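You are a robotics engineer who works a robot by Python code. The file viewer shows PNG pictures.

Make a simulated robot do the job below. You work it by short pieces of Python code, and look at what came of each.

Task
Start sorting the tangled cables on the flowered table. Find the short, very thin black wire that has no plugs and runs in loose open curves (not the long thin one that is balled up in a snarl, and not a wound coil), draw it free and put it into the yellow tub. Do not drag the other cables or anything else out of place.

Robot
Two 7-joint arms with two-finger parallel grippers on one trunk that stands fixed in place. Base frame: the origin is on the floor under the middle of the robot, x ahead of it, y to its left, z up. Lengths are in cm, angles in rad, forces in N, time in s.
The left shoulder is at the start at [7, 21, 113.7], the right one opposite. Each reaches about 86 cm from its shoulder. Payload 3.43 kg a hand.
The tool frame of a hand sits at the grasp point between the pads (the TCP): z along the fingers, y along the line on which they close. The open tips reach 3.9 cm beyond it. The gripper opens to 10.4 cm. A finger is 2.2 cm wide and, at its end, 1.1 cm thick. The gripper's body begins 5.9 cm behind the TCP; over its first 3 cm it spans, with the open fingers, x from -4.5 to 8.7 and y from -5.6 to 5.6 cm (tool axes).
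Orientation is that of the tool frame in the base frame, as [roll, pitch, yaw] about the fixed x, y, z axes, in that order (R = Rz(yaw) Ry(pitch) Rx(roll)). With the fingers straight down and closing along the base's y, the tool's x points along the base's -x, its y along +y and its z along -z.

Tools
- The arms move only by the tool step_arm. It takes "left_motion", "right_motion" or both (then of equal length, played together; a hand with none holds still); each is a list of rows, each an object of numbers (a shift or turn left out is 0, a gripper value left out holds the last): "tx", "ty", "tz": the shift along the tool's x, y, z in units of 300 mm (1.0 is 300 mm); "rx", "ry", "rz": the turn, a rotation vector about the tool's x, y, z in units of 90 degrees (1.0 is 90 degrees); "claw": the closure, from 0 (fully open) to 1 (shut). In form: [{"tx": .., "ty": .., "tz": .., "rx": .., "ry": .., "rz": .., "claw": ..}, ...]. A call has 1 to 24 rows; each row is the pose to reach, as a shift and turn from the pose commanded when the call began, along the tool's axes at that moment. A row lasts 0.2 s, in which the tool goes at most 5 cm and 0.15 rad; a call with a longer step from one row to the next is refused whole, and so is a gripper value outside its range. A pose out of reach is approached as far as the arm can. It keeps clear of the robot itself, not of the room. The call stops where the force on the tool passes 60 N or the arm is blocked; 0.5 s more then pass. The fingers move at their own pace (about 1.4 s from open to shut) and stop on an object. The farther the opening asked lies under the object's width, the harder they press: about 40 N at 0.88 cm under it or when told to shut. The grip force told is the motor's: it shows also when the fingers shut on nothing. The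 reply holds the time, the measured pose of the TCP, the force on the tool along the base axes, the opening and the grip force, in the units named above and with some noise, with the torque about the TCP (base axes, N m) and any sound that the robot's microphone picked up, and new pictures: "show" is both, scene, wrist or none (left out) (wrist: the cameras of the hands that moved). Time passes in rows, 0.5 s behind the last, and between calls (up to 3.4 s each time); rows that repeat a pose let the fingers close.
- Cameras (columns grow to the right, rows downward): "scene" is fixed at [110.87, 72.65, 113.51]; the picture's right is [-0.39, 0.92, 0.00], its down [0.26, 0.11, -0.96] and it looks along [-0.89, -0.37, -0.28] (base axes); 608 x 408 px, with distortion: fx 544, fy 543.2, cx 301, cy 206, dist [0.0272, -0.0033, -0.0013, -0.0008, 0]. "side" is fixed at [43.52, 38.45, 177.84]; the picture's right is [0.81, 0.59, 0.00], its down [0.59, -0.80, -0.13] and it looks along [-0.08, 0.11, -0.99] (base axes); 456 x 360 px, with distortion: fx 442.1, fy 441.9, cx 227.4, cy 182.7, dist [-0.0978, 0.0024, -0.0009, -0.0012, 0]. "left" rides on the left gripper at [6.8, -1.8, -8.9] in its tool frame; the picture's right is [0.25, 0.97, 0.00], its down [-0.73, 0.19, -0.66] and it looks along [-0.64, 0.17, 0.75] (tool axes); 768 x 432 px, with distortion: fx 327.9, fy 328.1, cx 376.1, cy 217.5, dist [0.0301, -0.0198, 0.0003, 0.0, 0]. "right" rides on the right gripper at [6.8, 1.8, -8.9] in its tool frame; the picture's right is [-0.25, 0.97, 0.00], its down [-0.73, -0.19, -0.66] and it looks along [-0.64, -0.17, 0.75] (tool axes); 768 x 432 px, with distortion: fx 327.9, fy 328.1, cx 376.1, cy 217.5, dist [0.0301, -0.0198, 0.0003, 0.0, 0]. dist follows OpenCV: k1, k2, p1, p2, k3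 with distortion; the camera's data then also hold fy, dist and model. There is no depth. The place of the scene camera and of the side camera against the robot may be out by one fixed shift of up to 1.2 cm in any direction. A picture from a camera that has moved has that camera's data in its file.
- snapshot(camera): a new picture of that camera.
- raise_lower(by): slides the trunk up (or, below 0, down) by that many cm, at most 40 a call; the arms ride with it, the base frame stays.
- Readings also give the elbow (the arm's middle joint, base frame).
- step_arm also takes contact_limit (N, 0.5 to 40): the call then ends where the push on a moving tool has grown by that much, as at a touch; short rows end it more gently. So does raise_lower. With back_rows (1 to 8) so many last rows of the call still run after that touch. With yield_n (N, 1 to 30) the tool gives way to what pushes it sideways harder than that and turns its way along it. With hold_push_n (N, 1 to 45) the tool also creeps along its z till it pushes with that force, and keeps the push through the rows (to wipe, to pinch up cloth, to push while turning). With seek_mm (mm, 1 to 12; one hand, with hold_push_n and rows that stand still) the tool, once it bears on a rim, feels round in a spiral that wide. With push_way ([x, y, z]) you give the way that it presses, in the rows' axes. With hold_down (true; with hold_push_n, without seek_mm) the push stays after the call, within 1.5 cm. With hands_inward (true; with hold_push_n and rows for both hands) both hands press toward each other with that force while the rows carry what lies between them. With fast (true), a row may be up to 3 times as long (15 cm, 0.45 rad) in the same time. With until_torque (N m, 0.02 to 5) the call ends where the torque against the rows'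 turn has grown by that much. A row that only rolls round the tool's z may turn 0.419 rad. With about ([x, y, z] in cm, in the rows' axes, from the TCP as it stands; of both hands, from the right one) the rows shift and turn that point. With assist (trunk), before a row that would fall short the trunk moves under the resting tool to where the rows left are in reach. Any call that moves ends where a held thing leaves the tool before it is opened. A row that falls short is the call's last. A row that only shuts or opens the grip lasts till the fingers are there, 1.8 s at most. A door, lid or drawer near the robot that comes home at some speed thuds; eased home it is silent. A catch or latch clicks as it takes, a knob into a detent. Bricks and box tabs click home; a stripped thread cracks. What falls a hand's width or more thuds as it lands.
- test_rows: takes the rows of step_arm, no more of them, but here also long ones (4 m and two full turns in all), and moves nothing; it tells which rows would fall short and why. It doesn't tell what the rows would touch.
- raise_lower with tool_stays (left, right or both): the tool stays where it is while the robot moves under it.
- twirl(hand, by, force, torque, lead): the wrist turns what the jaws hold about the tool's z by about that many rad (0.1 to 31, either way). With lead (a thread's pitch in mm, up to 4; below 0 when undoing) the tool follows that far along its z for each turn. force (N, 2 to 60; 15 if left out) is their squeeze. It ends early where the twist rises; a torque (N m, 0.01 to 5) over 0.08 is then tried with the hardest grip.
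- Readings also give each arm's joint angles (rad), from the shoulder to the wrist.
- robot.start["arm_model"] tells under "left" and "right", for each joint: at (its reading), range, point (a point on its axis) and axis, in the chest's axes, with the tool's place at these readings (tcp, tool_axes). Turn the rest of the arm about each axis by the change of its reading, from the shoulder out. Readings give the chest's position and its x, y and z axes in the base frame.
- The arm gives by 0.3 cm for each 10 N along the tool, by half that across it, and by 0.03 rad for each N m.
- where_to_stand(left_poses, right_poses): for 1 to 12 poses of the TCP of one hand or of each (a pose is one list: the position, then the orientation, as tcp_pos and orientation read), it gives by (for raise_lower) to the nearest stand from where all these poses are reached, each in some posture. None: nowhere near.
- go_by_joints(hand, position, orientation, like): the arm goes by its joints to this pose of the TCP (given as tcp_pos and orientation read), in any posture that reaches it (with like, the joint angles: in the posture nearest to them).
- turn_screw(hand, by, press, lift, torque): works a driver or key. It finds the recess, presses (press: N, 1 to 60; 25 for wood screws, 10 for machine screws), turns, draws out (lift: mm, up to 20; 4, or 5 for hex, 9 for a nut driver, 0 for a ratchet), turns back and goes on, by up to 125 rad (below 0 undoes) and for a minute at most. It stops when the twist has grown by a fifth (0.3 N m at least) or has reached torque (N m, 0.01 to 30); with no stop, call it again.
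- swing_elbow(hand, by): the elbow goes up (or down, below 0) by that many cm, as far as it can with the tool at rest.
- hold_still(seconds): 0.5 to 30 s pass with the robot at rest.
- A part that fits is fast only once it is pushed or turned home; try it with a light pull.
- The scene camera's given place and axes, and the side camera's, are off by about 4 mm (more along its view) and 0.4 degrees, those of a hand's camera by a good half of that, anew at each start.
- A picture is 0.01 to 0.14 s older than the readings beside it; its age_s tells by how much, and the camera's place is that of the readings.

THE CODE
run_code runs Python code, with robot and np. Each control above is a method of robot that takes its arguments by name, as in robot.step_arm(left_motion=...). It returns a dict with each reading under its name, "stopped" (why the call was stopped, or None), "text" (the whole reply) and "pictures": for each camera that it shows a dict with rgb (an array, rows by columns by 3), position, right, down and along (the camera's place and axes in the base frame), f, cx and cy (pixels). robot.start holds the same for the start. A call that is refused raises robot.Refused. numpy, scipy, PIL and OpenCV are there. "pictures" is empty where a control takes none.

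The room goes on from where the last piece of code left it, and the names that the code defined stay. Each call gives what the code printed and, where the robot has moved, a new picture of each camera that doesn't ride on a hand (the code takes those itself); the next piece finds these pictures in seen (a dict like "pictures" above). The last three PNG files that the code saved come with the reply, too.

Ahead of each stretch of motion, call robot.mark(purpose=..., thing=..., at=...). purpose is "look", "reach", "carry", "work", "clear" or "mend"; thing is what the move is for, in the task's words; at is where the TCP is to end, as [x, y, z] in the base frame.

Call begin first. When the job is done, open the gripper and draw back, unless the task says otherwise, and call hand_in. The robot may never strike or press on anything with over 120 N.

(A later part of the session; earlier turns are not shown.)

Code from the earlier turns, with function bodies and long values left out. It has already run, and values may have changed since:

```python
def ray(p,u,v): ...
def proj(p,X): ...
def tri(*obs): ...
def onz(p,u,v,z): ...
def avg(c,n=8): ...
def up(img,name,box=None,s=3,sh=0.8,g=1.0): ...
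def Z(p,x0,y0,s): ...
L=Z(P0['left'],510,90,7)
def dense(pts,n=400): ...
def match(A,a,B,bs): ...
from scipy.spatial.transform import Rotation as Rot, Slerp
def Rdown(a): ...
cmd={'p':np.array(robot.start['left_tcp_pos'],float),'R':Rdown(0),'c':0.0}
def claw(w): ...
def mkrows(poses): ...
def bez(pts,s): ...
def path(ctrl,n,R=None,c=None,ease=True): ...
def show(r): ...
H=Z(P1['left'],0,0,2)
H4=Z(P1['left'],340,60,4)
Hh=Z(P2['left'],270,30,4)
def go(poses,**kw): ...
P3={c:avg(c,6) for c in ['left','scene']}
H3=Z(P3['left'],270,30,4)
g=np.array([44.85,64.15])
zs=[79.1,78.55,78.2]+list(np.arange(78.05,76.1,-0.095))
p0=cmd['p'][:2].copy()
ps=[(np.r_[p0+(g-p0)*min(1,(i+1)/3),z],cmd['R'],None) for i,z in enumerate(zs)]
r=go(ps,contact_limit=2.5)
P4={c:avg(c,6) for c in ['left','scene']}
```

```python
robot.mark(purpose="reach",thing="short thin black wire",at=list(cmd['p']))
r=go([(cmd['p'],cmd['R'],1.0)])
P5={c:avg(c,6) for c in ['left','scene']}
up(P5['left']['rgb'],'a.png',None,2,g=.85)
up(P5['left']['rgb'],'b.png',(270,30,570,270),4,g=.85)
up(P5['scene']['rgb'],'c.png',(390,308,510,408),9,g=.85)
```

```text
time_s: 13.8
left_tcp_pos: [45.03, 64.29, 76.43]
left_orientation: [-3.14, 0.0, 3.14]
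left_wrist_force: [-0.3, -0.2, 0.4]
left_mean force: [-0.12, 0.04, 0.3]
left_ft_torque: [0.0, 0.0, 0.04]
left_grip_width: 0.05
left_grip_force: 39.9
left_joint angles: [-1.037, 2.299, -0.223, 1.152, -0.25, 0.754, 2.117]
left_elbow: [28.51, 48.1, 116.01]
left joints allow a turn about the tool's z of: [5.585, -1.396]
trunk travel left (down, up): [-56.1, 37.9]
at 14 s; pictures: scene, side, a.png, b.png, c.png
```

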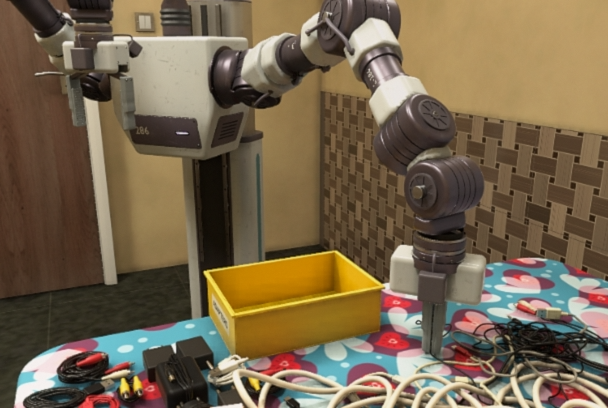

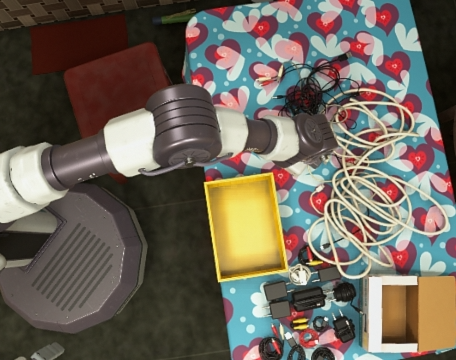

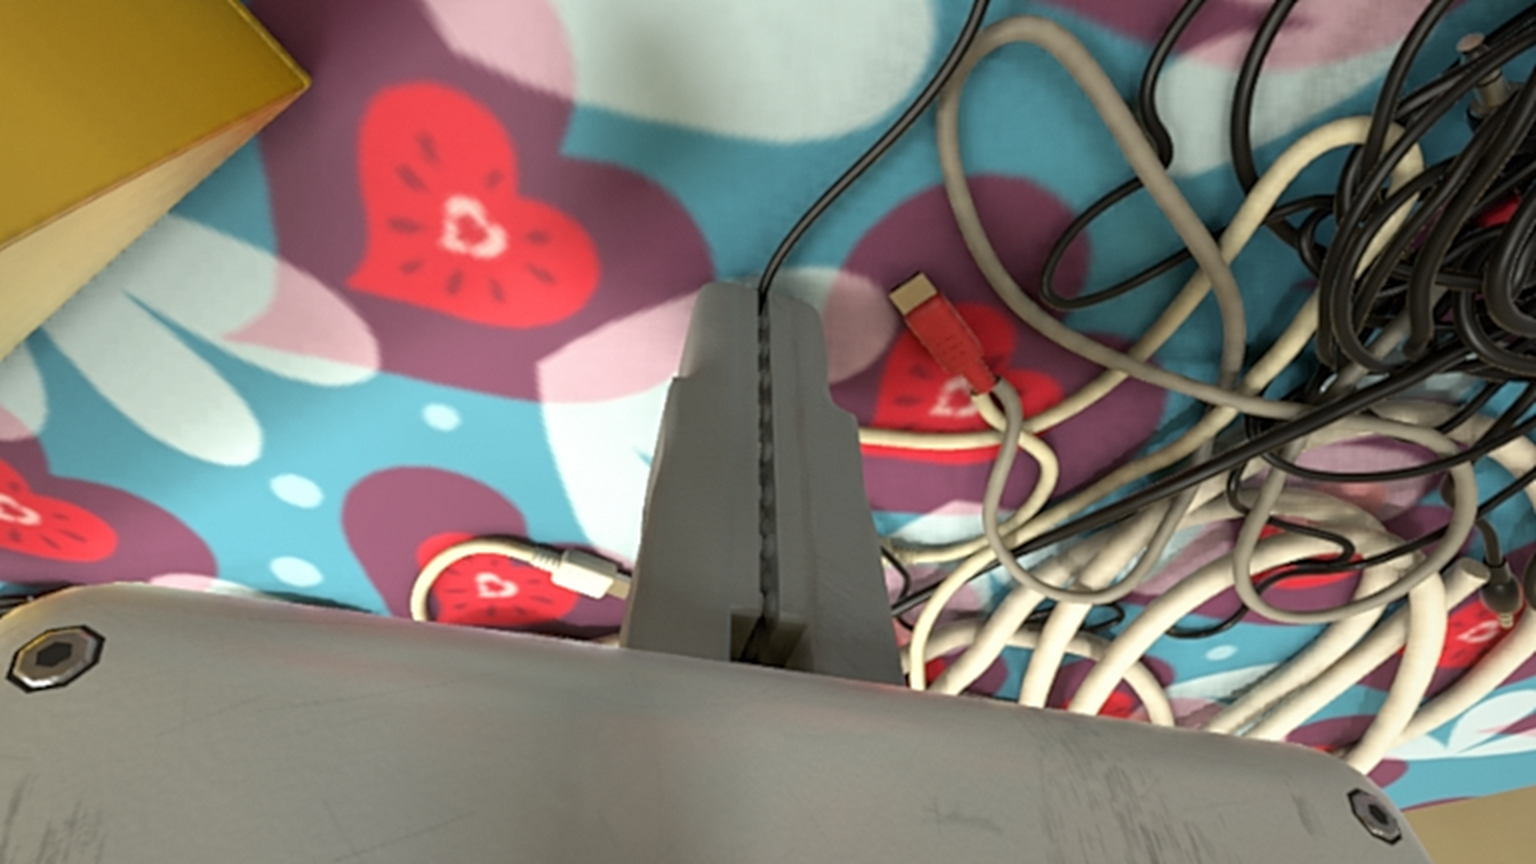

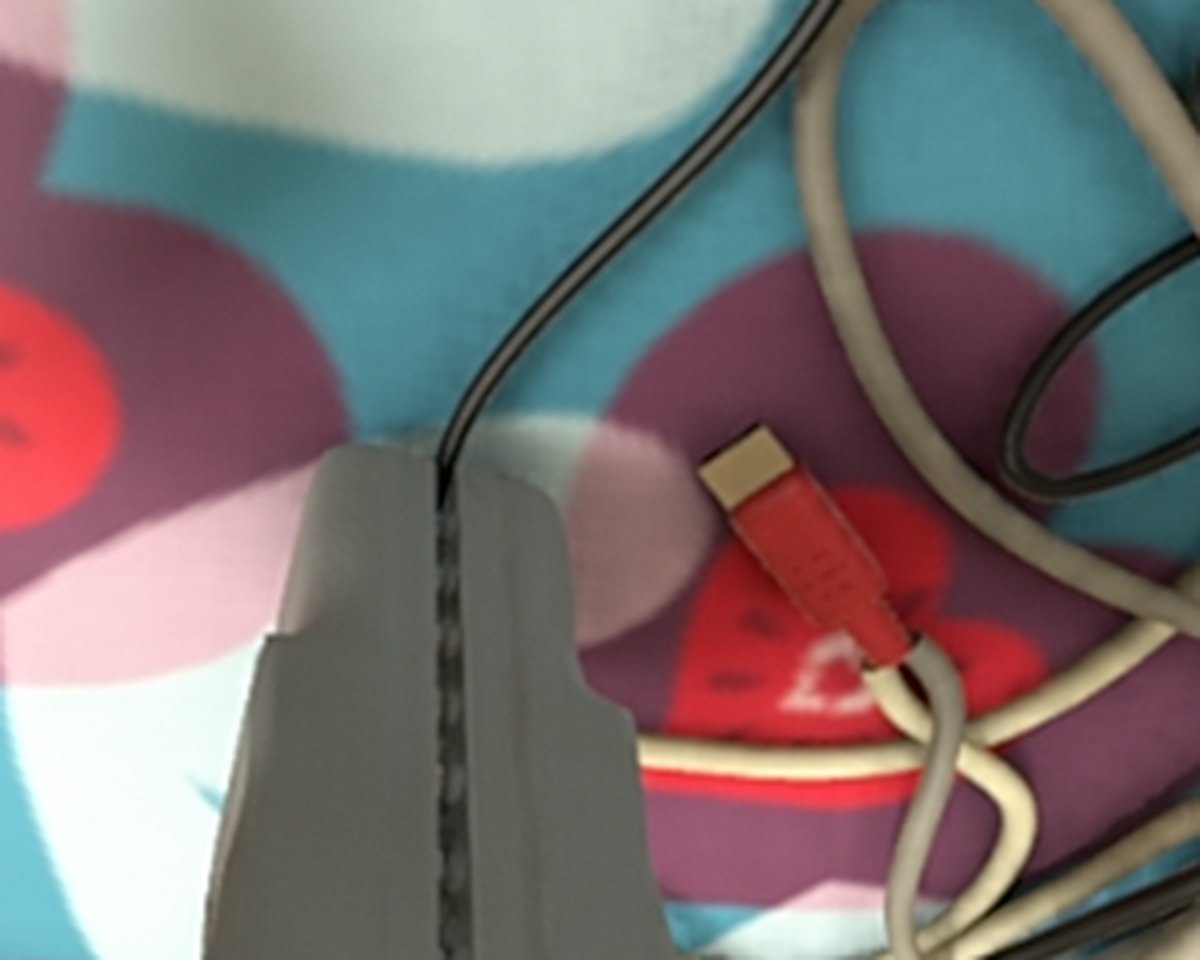

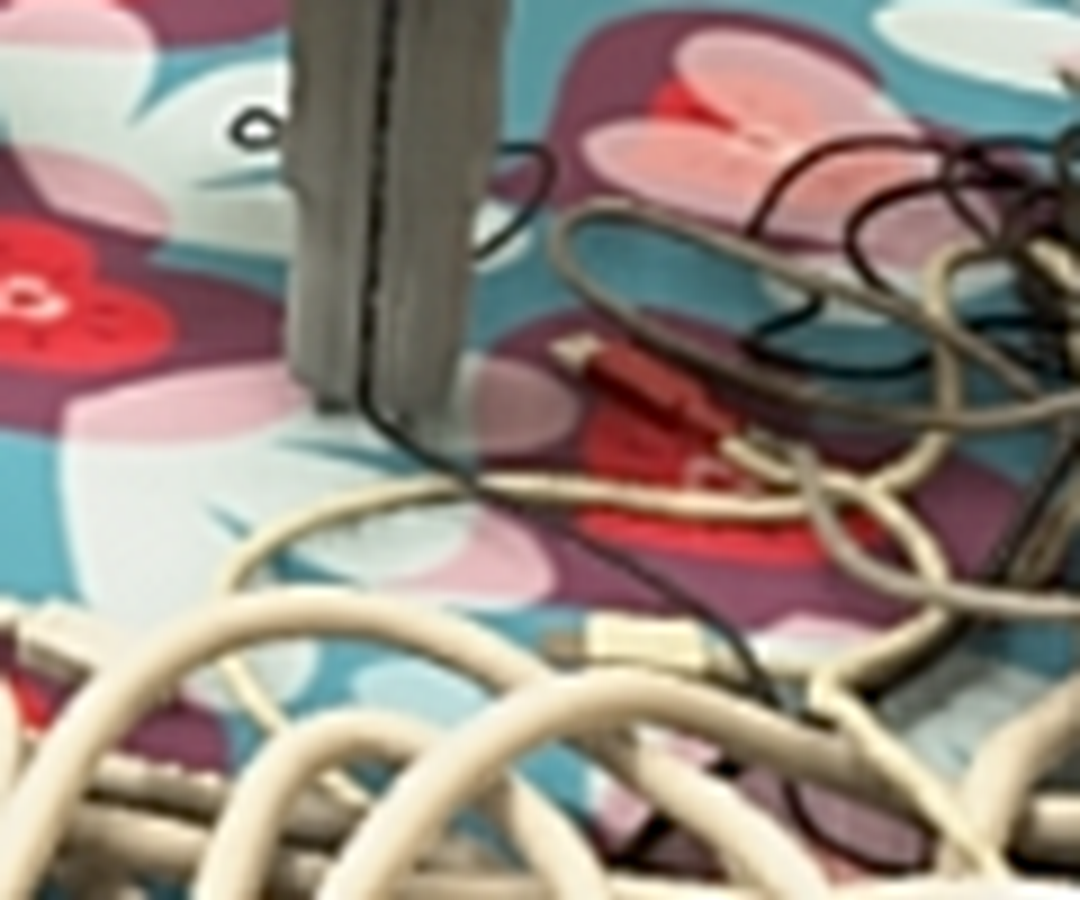

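```python
robot.mark(purpose="work",thing="short thin black wire",at=[46.3,59.5,84])
ps=path([[45.2,63.2,80],[46.3,59.5,84]],11)
r=go(ps)
P6={c:avg(c,6) for c in ['left','scene','side']}
up(P6['left']['rgb'],'a.png',None,2,g=.85)
up(P6['side']['rgb'],'b.png',(230,30,456,230),5,g=.85)
up(P6['scene']['rgb'],'c.png',(340,268,560,408),6,g=.85)
```

```text
time_s: 16.4
left_tcp_pos: [46.27, 59.33, 83.94]
left_orientation: [-3.14, 0.0, 3.14]
left_wrist_force: [-0.7, -1.4, -1.4]
left_ft_torque: [0.01, 0.04, -0.02]
left_grip_width: 0.01
left_grip_force: 39.4
left_joint angles: [-0.787, 2.405, -0.271, 1.353, -0.374, 0.756, 2.142]
left_elbow: [27.09, 45.24, 122.78]
left joints allow a turn about the tool's z of: [5.411, -1.396]
trunk travel left (down, up): [-56.1, 37.9]
at 20 s; pictures: scene, side, a.png, b.png, c.png
```

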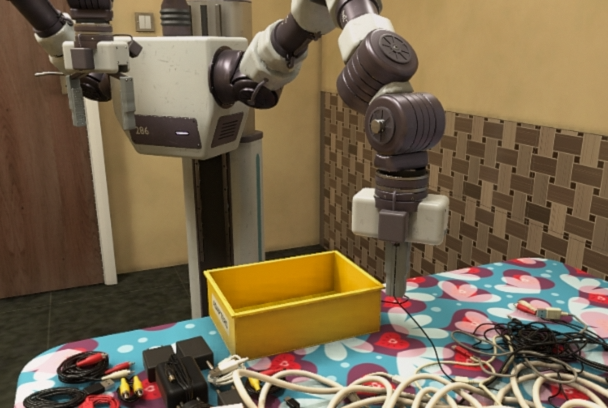

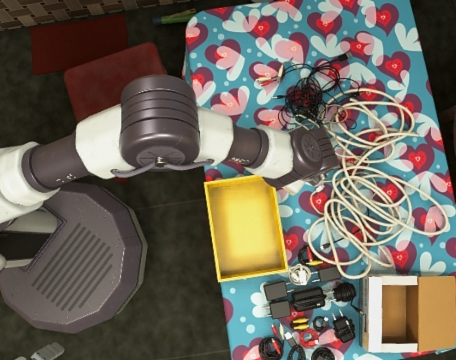

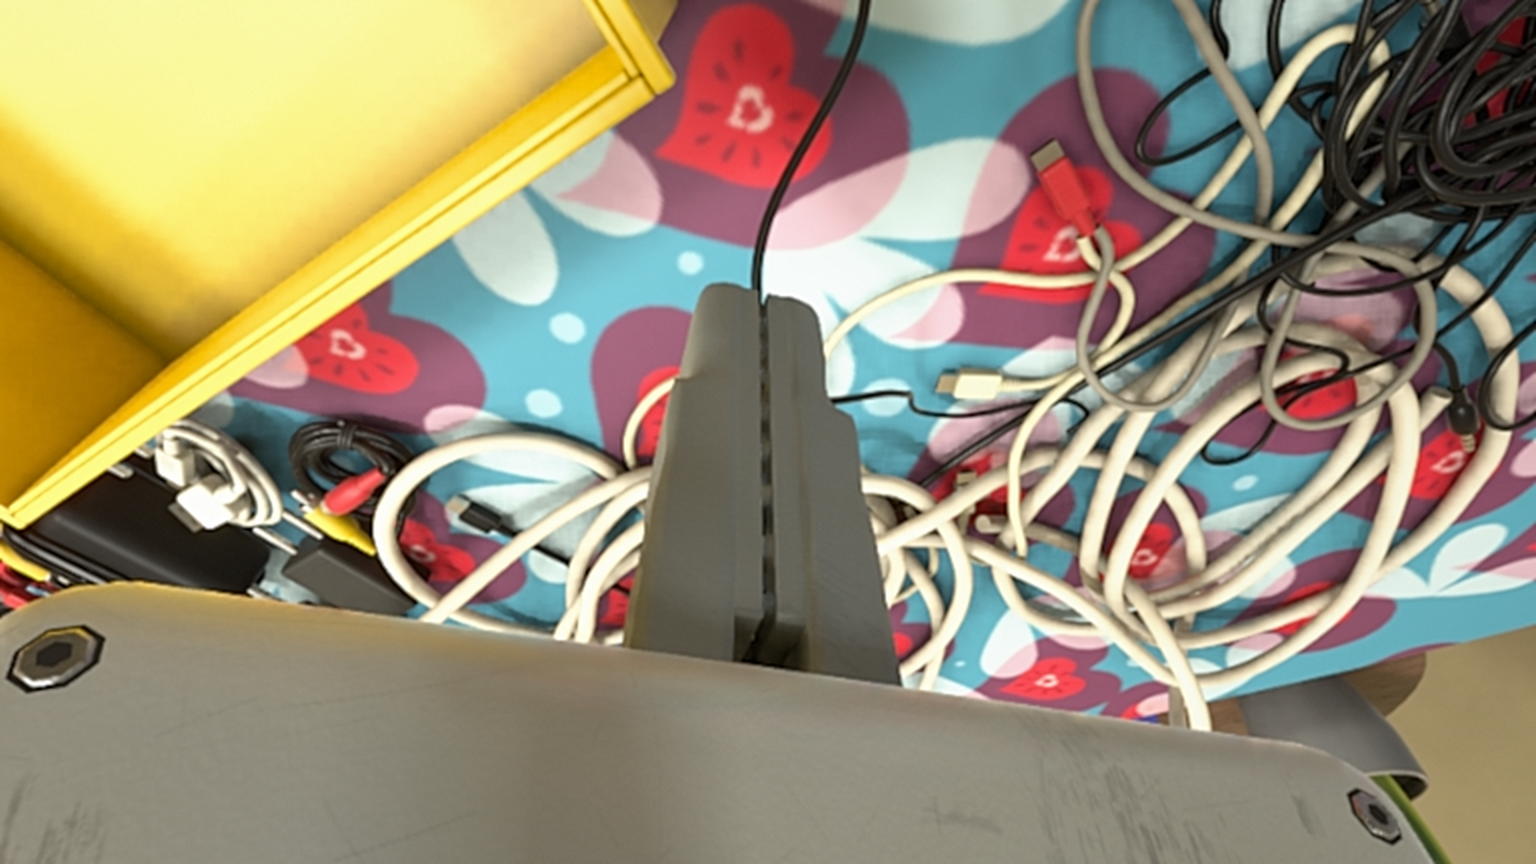

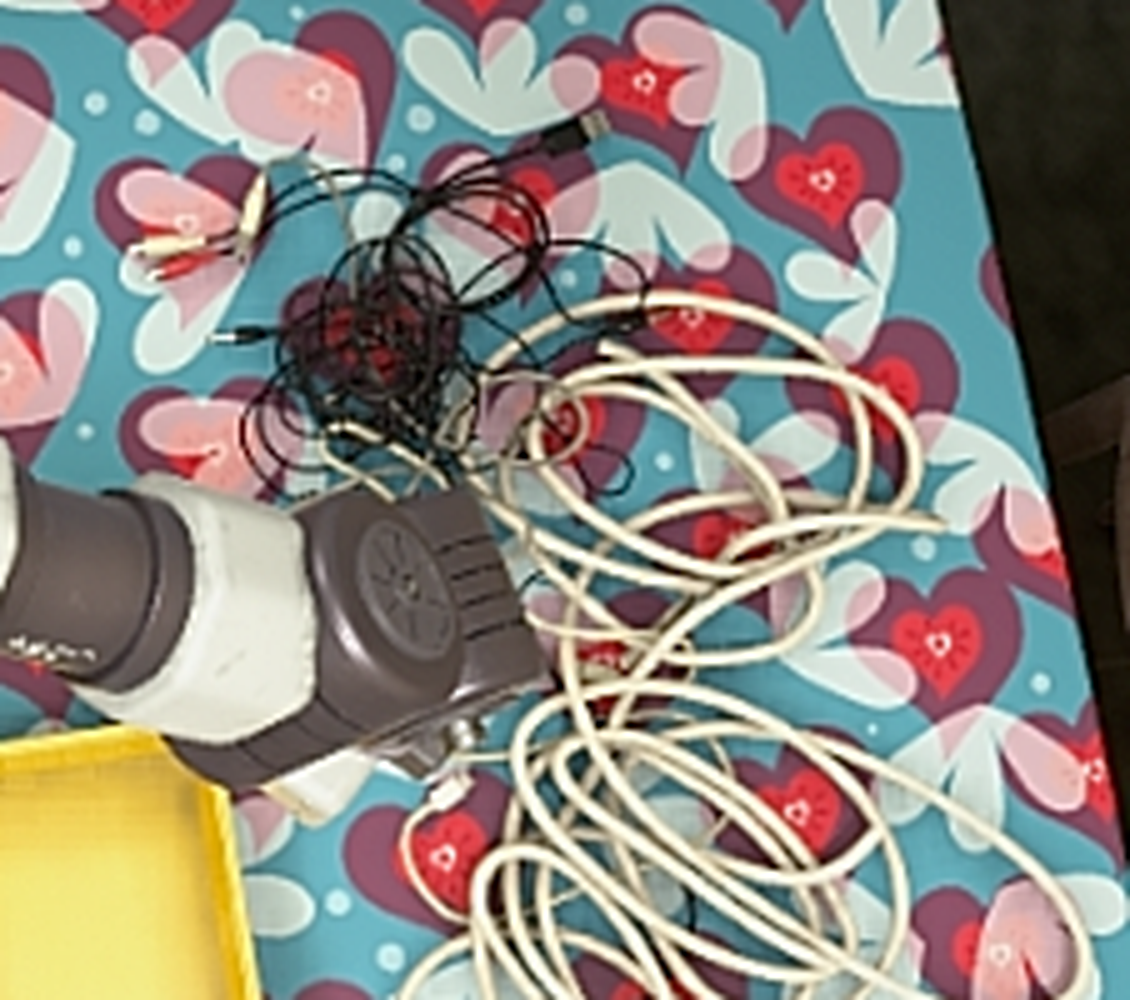

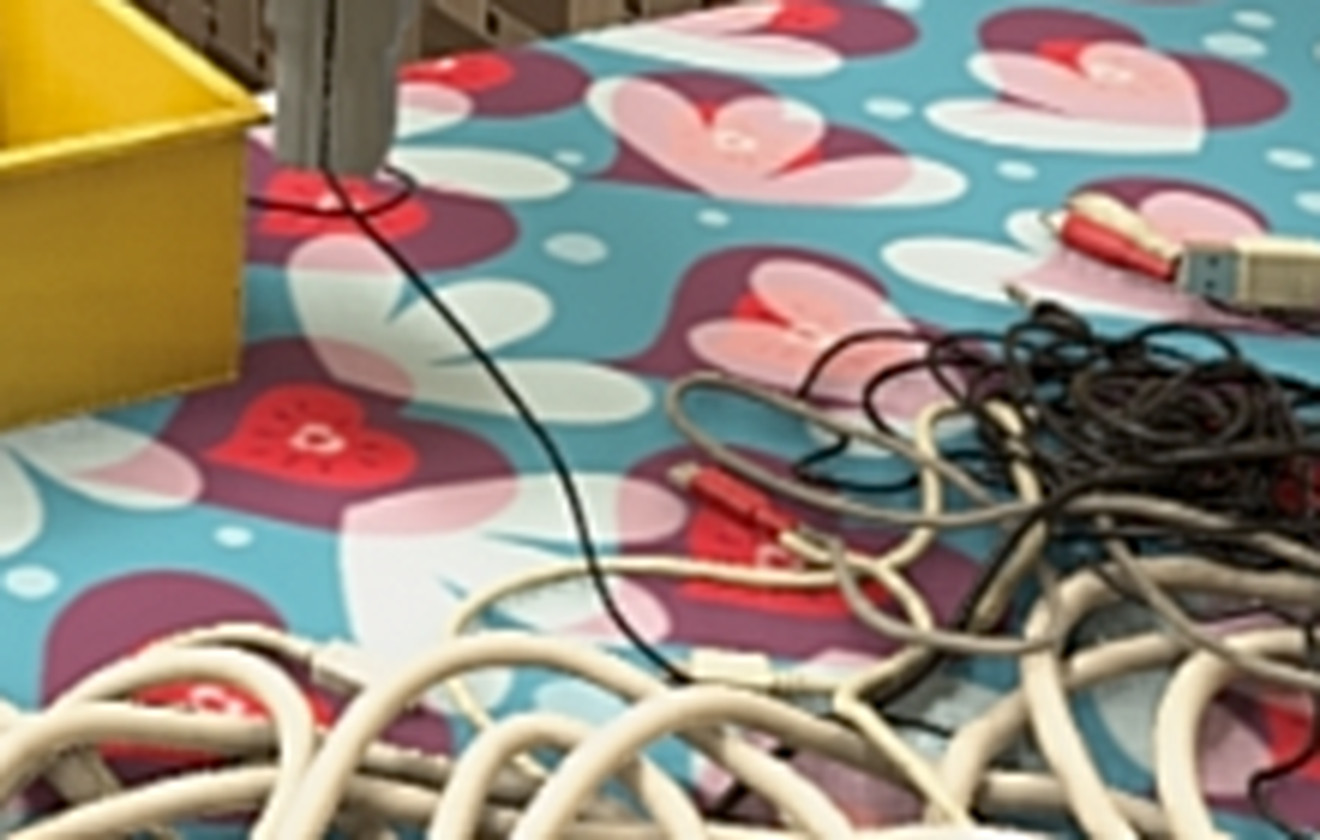

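```python
ps=path([[45.2,60.5,89],[45.3,59.5,100]],13)
print(robot.test_rows(left_motion=mkrows(ps))['text'])
robot.mark(purpose="work",thing="short thin black wire",at=[45.3,59.5,100])
r=go(ps)
P7={c:avg(c,6) for c in ['left','scene','side','right']}
up(P7['left']['rgb'],'a.png',None,2,g=.85)
up(P7['side']['rgb'],'b.png',(190,60,400,290),5,g=.85)
up(P7['scene']['rgb'],'c.png',(280,150,560,408),4.5,g=.85)
```

```text
every row is in reach
time_s: 27.2
left_tcp_pos: [45.35, 59.43, 100.03]
left_orientation: [-3.14, 0.0, 3.14]
left_wrist_force: [-0.4, -0.5, -0.2]
left_ft_torque: [0.0, 0.03, 0.02]
left_grip_width: 0.01
left_grip_force: 39.9
left_joint angles: [-0.527, 2.548, -0.365, 1.267, -0.593, 1.066, 1.969]
left_elbow: [24.26, 41.78, 130.34]
left joints allow a turn about the tool's z of: [4.887, -1.571]
trunk travel left (down, up): [-56.1, 37.9]
at 32 s; pictures: scene, side, a.png, b.png, c.png
```

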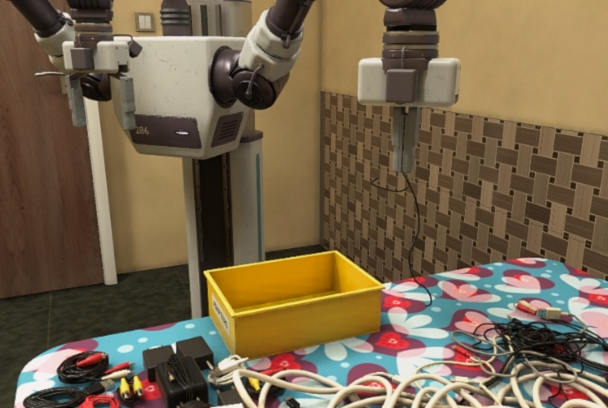

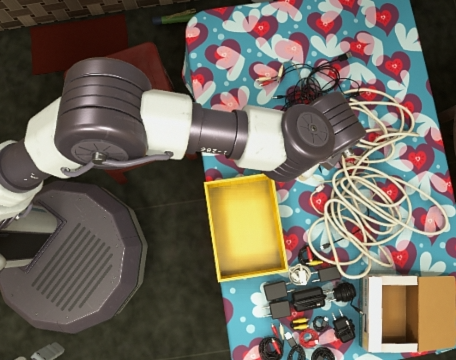

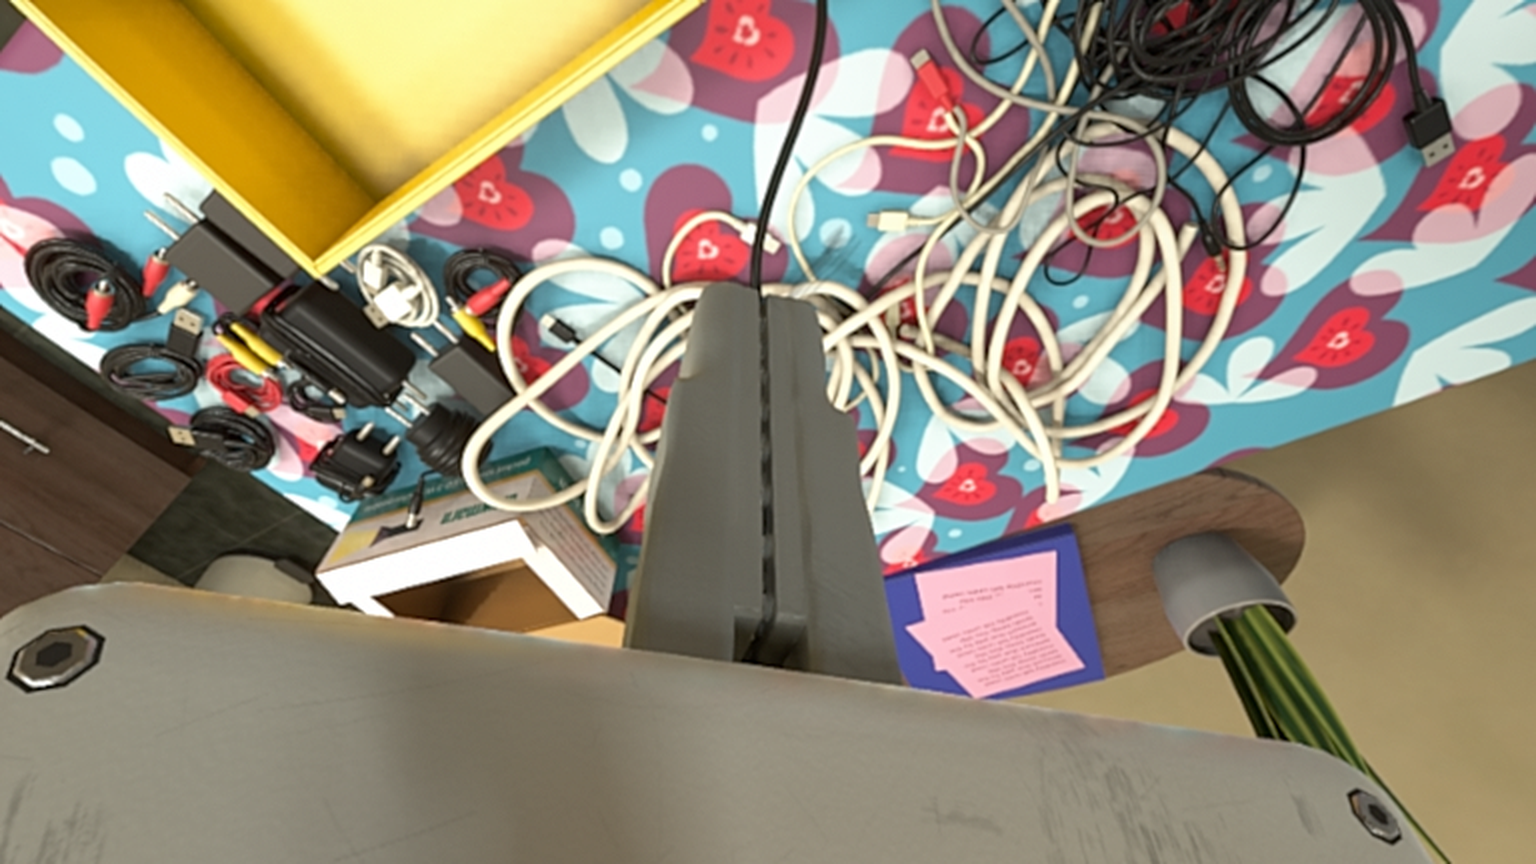

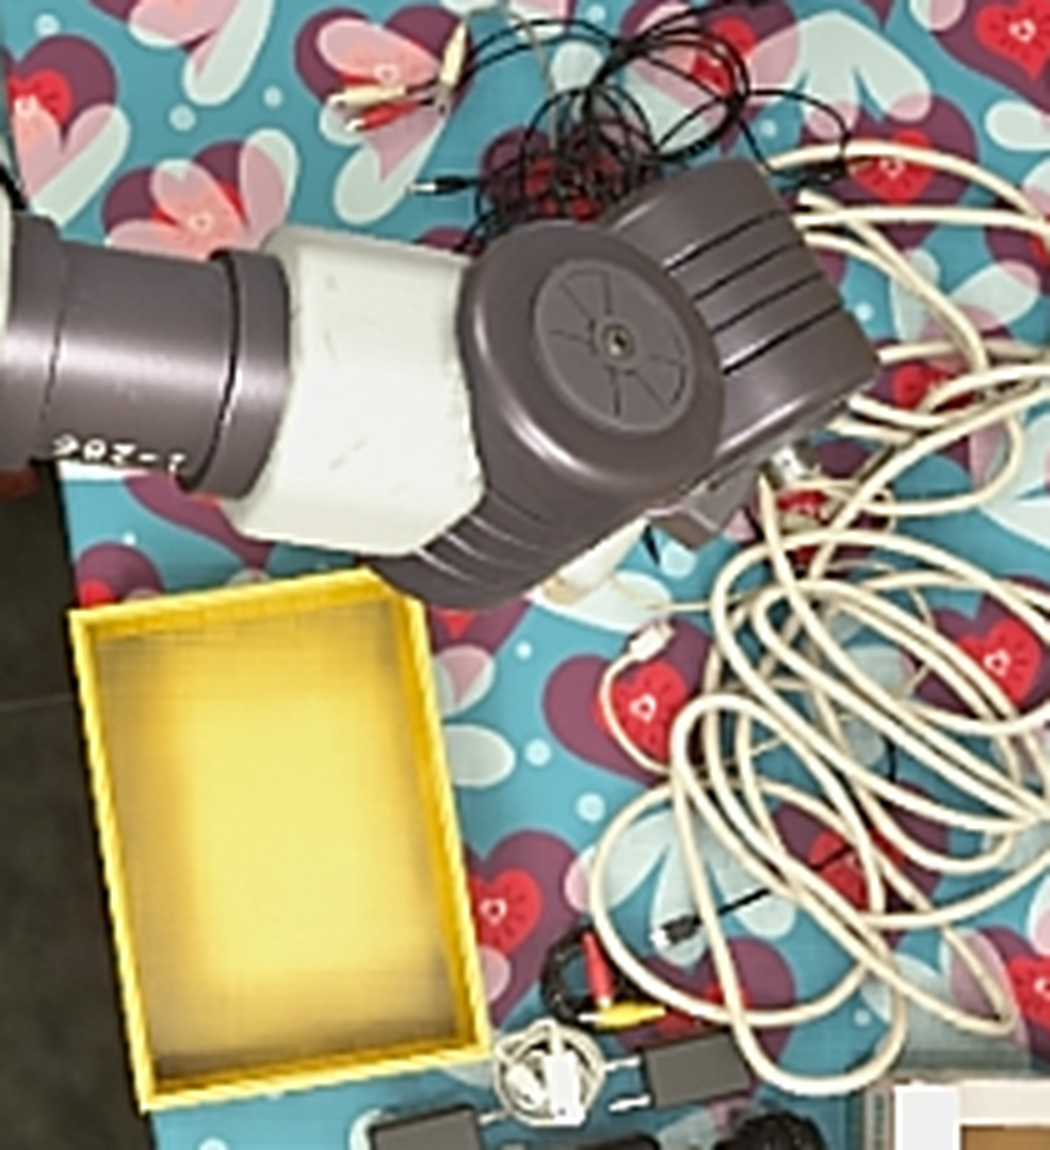

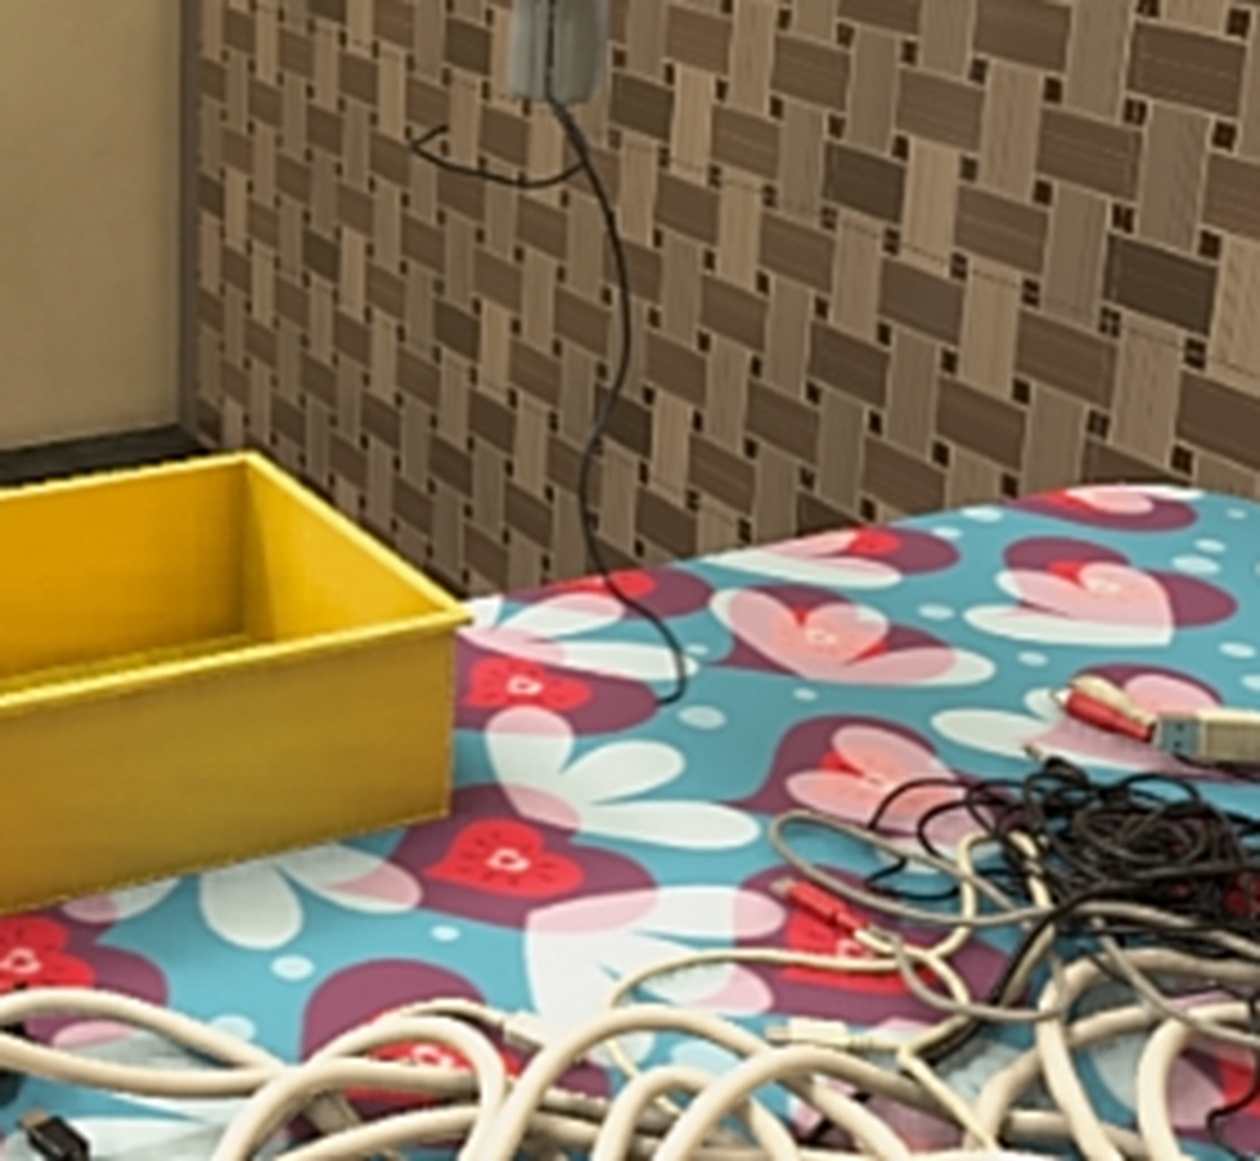

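```python
C7=Z(P7['scene'],280,150,4.5);H7=Z(P7['left'],0,0,2)
print('shadow',onz(*H7(825,258),74.2))
def onx(p,u,v,x):
    o,d=ray(p,u,v);return (o+d*(x-o[0])/d[0]).round(2)
print('grip',onx(*C7(551,95),46.2))
for nm,a in [('mid',(627,340)),('m2',(583,500)),('low',(680,690))]:
    for x in (48,50,52,54,56,58):
        X=onx(*C7(*a),x);print(nm,X,(proj(P7['left'],X-[0,0,.6])*2).round(),((proj(P7['side'],X)-[190,60])*5).round())
for nm,a in [('bend',(580,170)),('tip',(413,146))]:
    for x in (34,36,38,40):
        X=onx(*C7(*a),x);print(nm,X,(proj(P7['left'],X-[0,0,.6])*2).round(),((proj(P7['side'],X)-[190,60])*5).round())
up(P7['side']['rgb'],'b.png',(280,130,370,210),12,g=.85)
up(P7['left']['rgb'],'a.png',(330,60,520,330),4,g=.85)
up(P7['scene']['rgb'],'c.png',(350,160,460,320),7,g=.75)
```

```text
shadow [53.86 66.04 74.2 ]
grip [46.2  58.92 99.17]
mid [48.   61.69 93.07] [[798. 324.]] [[631. 491.]]
mid [50.   62.04 93.72] [[791. 393.]] [[681. 511.]]
mid [52.   62.39 94.37] [[784. 456.]] [[732. 531.]]
mid [54.   62.73 95.02] [[778. 515.]] [[784. 552.]]
mid [56.   63.08 95.67] [[772. 570.]] [[837. 573.]]
mid [58.   63.43 96.32] [[767. 620.]] [[890. 594.]]
m2 [48.   60.77 88.34] [[765. 245.]] [[596. 530.]]
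m2 [50.   61.15 89.14] [[761. 309.]] [[644. 548.]]
m2 [52.   61.53 89.94] [[757. 370.]] [[694. 567.]]
m2 [54.   61.91 90.74] [[754. 426.]] [[744. 585.]]
m2 [56.   62.28 91.54] [[750. 480.]] [[795. 605.]]
m2 [58.   62.66 92.34] [[747. 530.]] [[848. 624.]]
low [48.   63.73 83.19] [[834. 207.]] [[613. 496.]]
low [50.   64.01 84.15] [[826. 264.]] [[658. 514.]]
low [52.   64.3  85.12] [[820. 318.]] [[705. 532.]]
low [54.   64.58 86.08] [[813. 369.]] [[752. 551.]]
low [56.   64.86 87.05] [[806. 419.]] [[801. 570.]]
low [58.   65.15 88.01] [[801. 467.]] [[850. 589.]]
bend [34.   57.4  94.08] [[ 801. -541.]] [[279. 363.]]
bend [36.   57.8  94.58] [[ 791. -361.]] [[327. 382.]]
bend [38.   58.19 95.09] [[ 780. -181.]] [[376. 401.]]
bend [40.   58.59 95.59] [[771. -23.]] [[426. 421.]]
tip [34.   51.83 94.36] [[ 427. -566.]] [[194. 475.]]
tip [36.   52.37 94.86] [[ 411. -482.]] [[245. 492.]]
tip [38.   52.91 95.35] [[ 433. -299.]] [[296. 509.]]
tip [40.   53.46 95.85] [[ 462. -119.]] [[348. 526.]]
at 32 s; pictures: b.png, a.png, c.png
```

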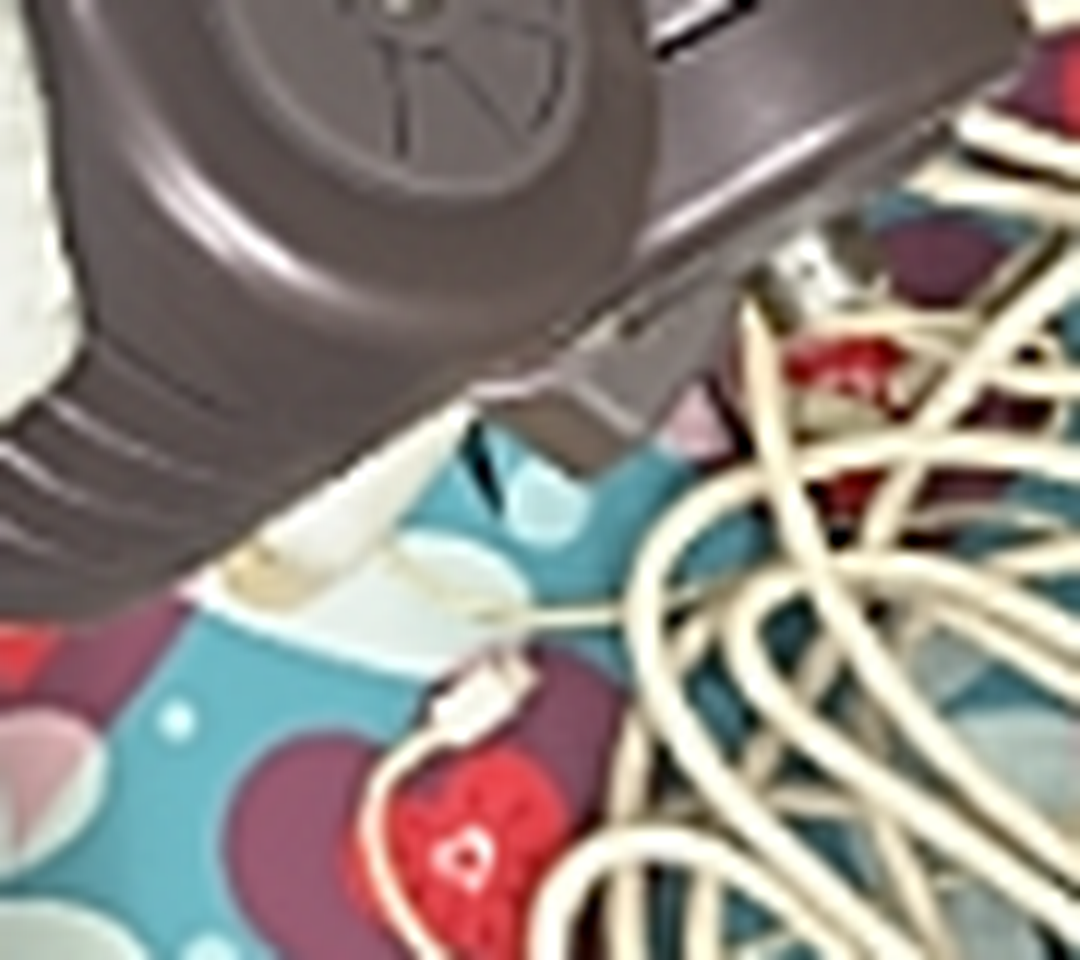

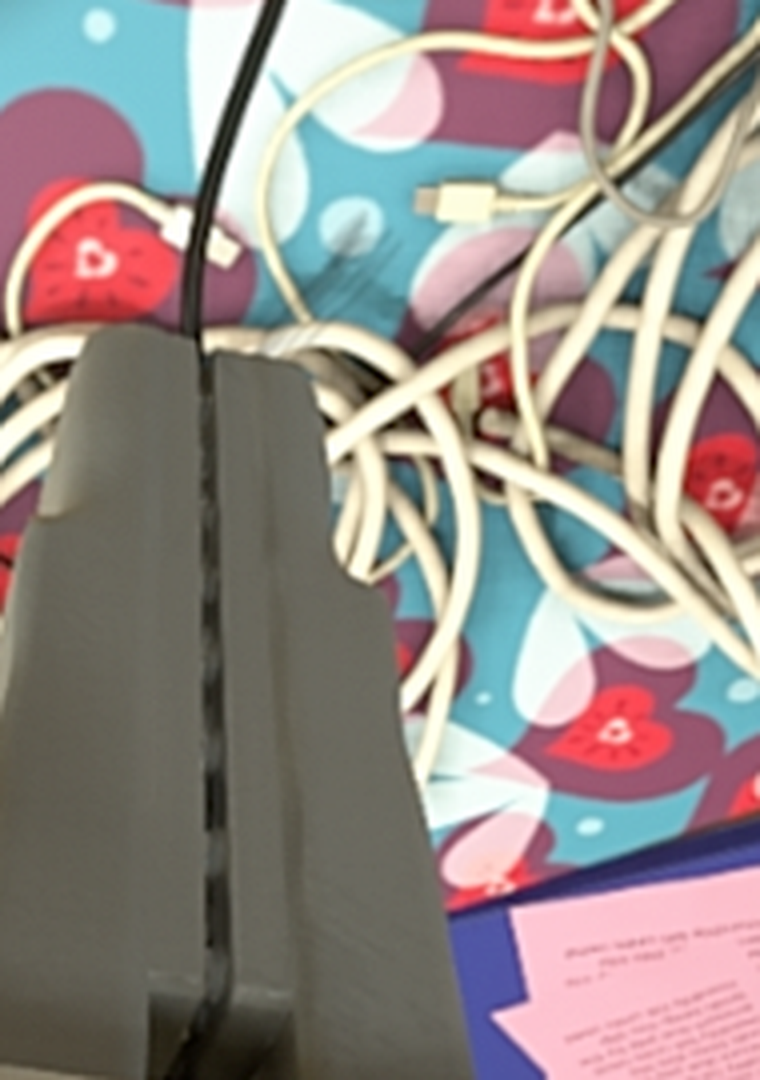

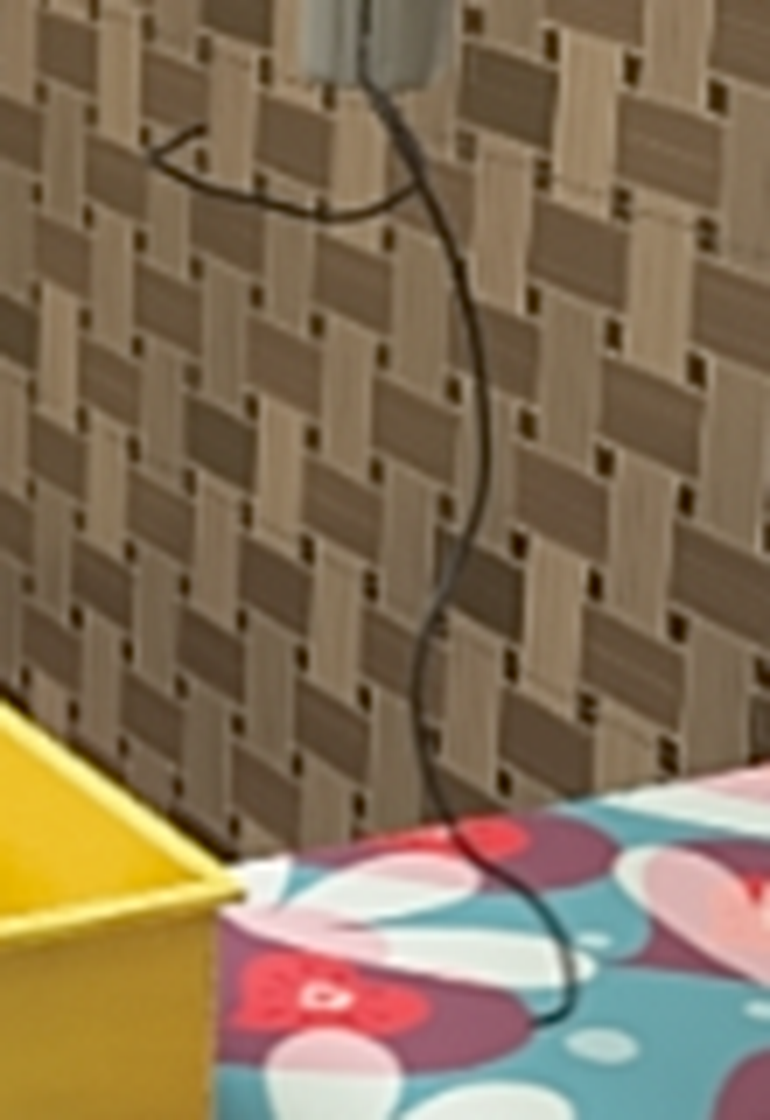

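```python
U=np.array([1,-1,0])/2**.5;V=np.array([1,1,0])/2**.5;T0=np.array([44.8,43.7,0])
def T(u,v,z): return T0+u*U+v*V+[0,0,z]
Rt=Rdown(np.radians(-55))
ps=path([[45,52,102],T(0,0.6,100)],14,R=Rt)
ps2=ps+[(T(1.5,0.8,z),Rt,None) for z in (96,92,88,84,80,78)]
print(robot.test_rows(left_motion=mkrows(ps2))['text'])
```

```text
every row is in reach
at 36 s; pictures: scene, side
```

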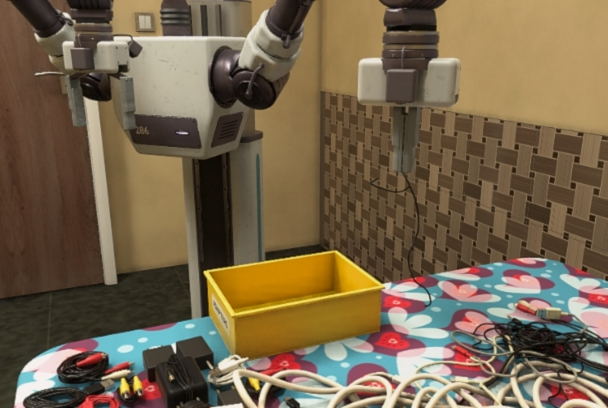

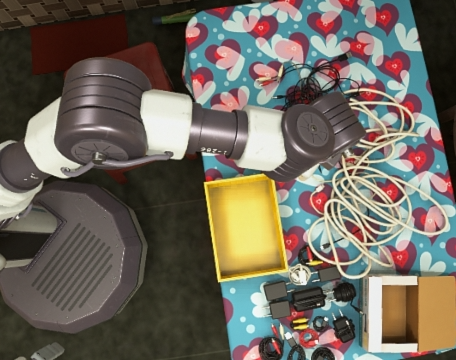

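```python
robot.mark(purpose="carry",thing="short thin black wire",at=list(T(1.5,0.8,78.5)))
ps=path([[45,52,102],T(0,0.3,100)],14,R=Rt)
r=go(ps)
P8={c:avg(c,4) for c in ['left','scene','side','right']}
up(P8['left']['rgb'],'a.png',None,2,g=.85)
up(P8['right']['rgb'],'b.png',(500,0,768,300),4,g=.85)
up(P8['scene']['rgb'],'c.png',(180,130,420,380),4.5,g=.85)
```

```text
time_s: 39.6
left_tcp_pos: [44.96, 43.93, 100.1]
left_orientation: [-3.137, 0.003, 2.184]
left_wrist_force: [-0.2, -0.2, 0.0]
left_ft_torque: [0.02, 0.02, 0.01]
left_grip_width: 0.01
left_grip_force: 39.6
left_joint angles: [-0.382, 2.459, 0.194, 1.707, -1.073, 0.745, 1.22]
left_elbow: [20.09, 42.98, 131.24]
left joints allow a turn about the tool's z of: [4.189, -1.92]
trunk travel left (down, up): [-56.1, 37.9]
at 43 s; pictures: scene, side, a.png, b.png, c.png
```

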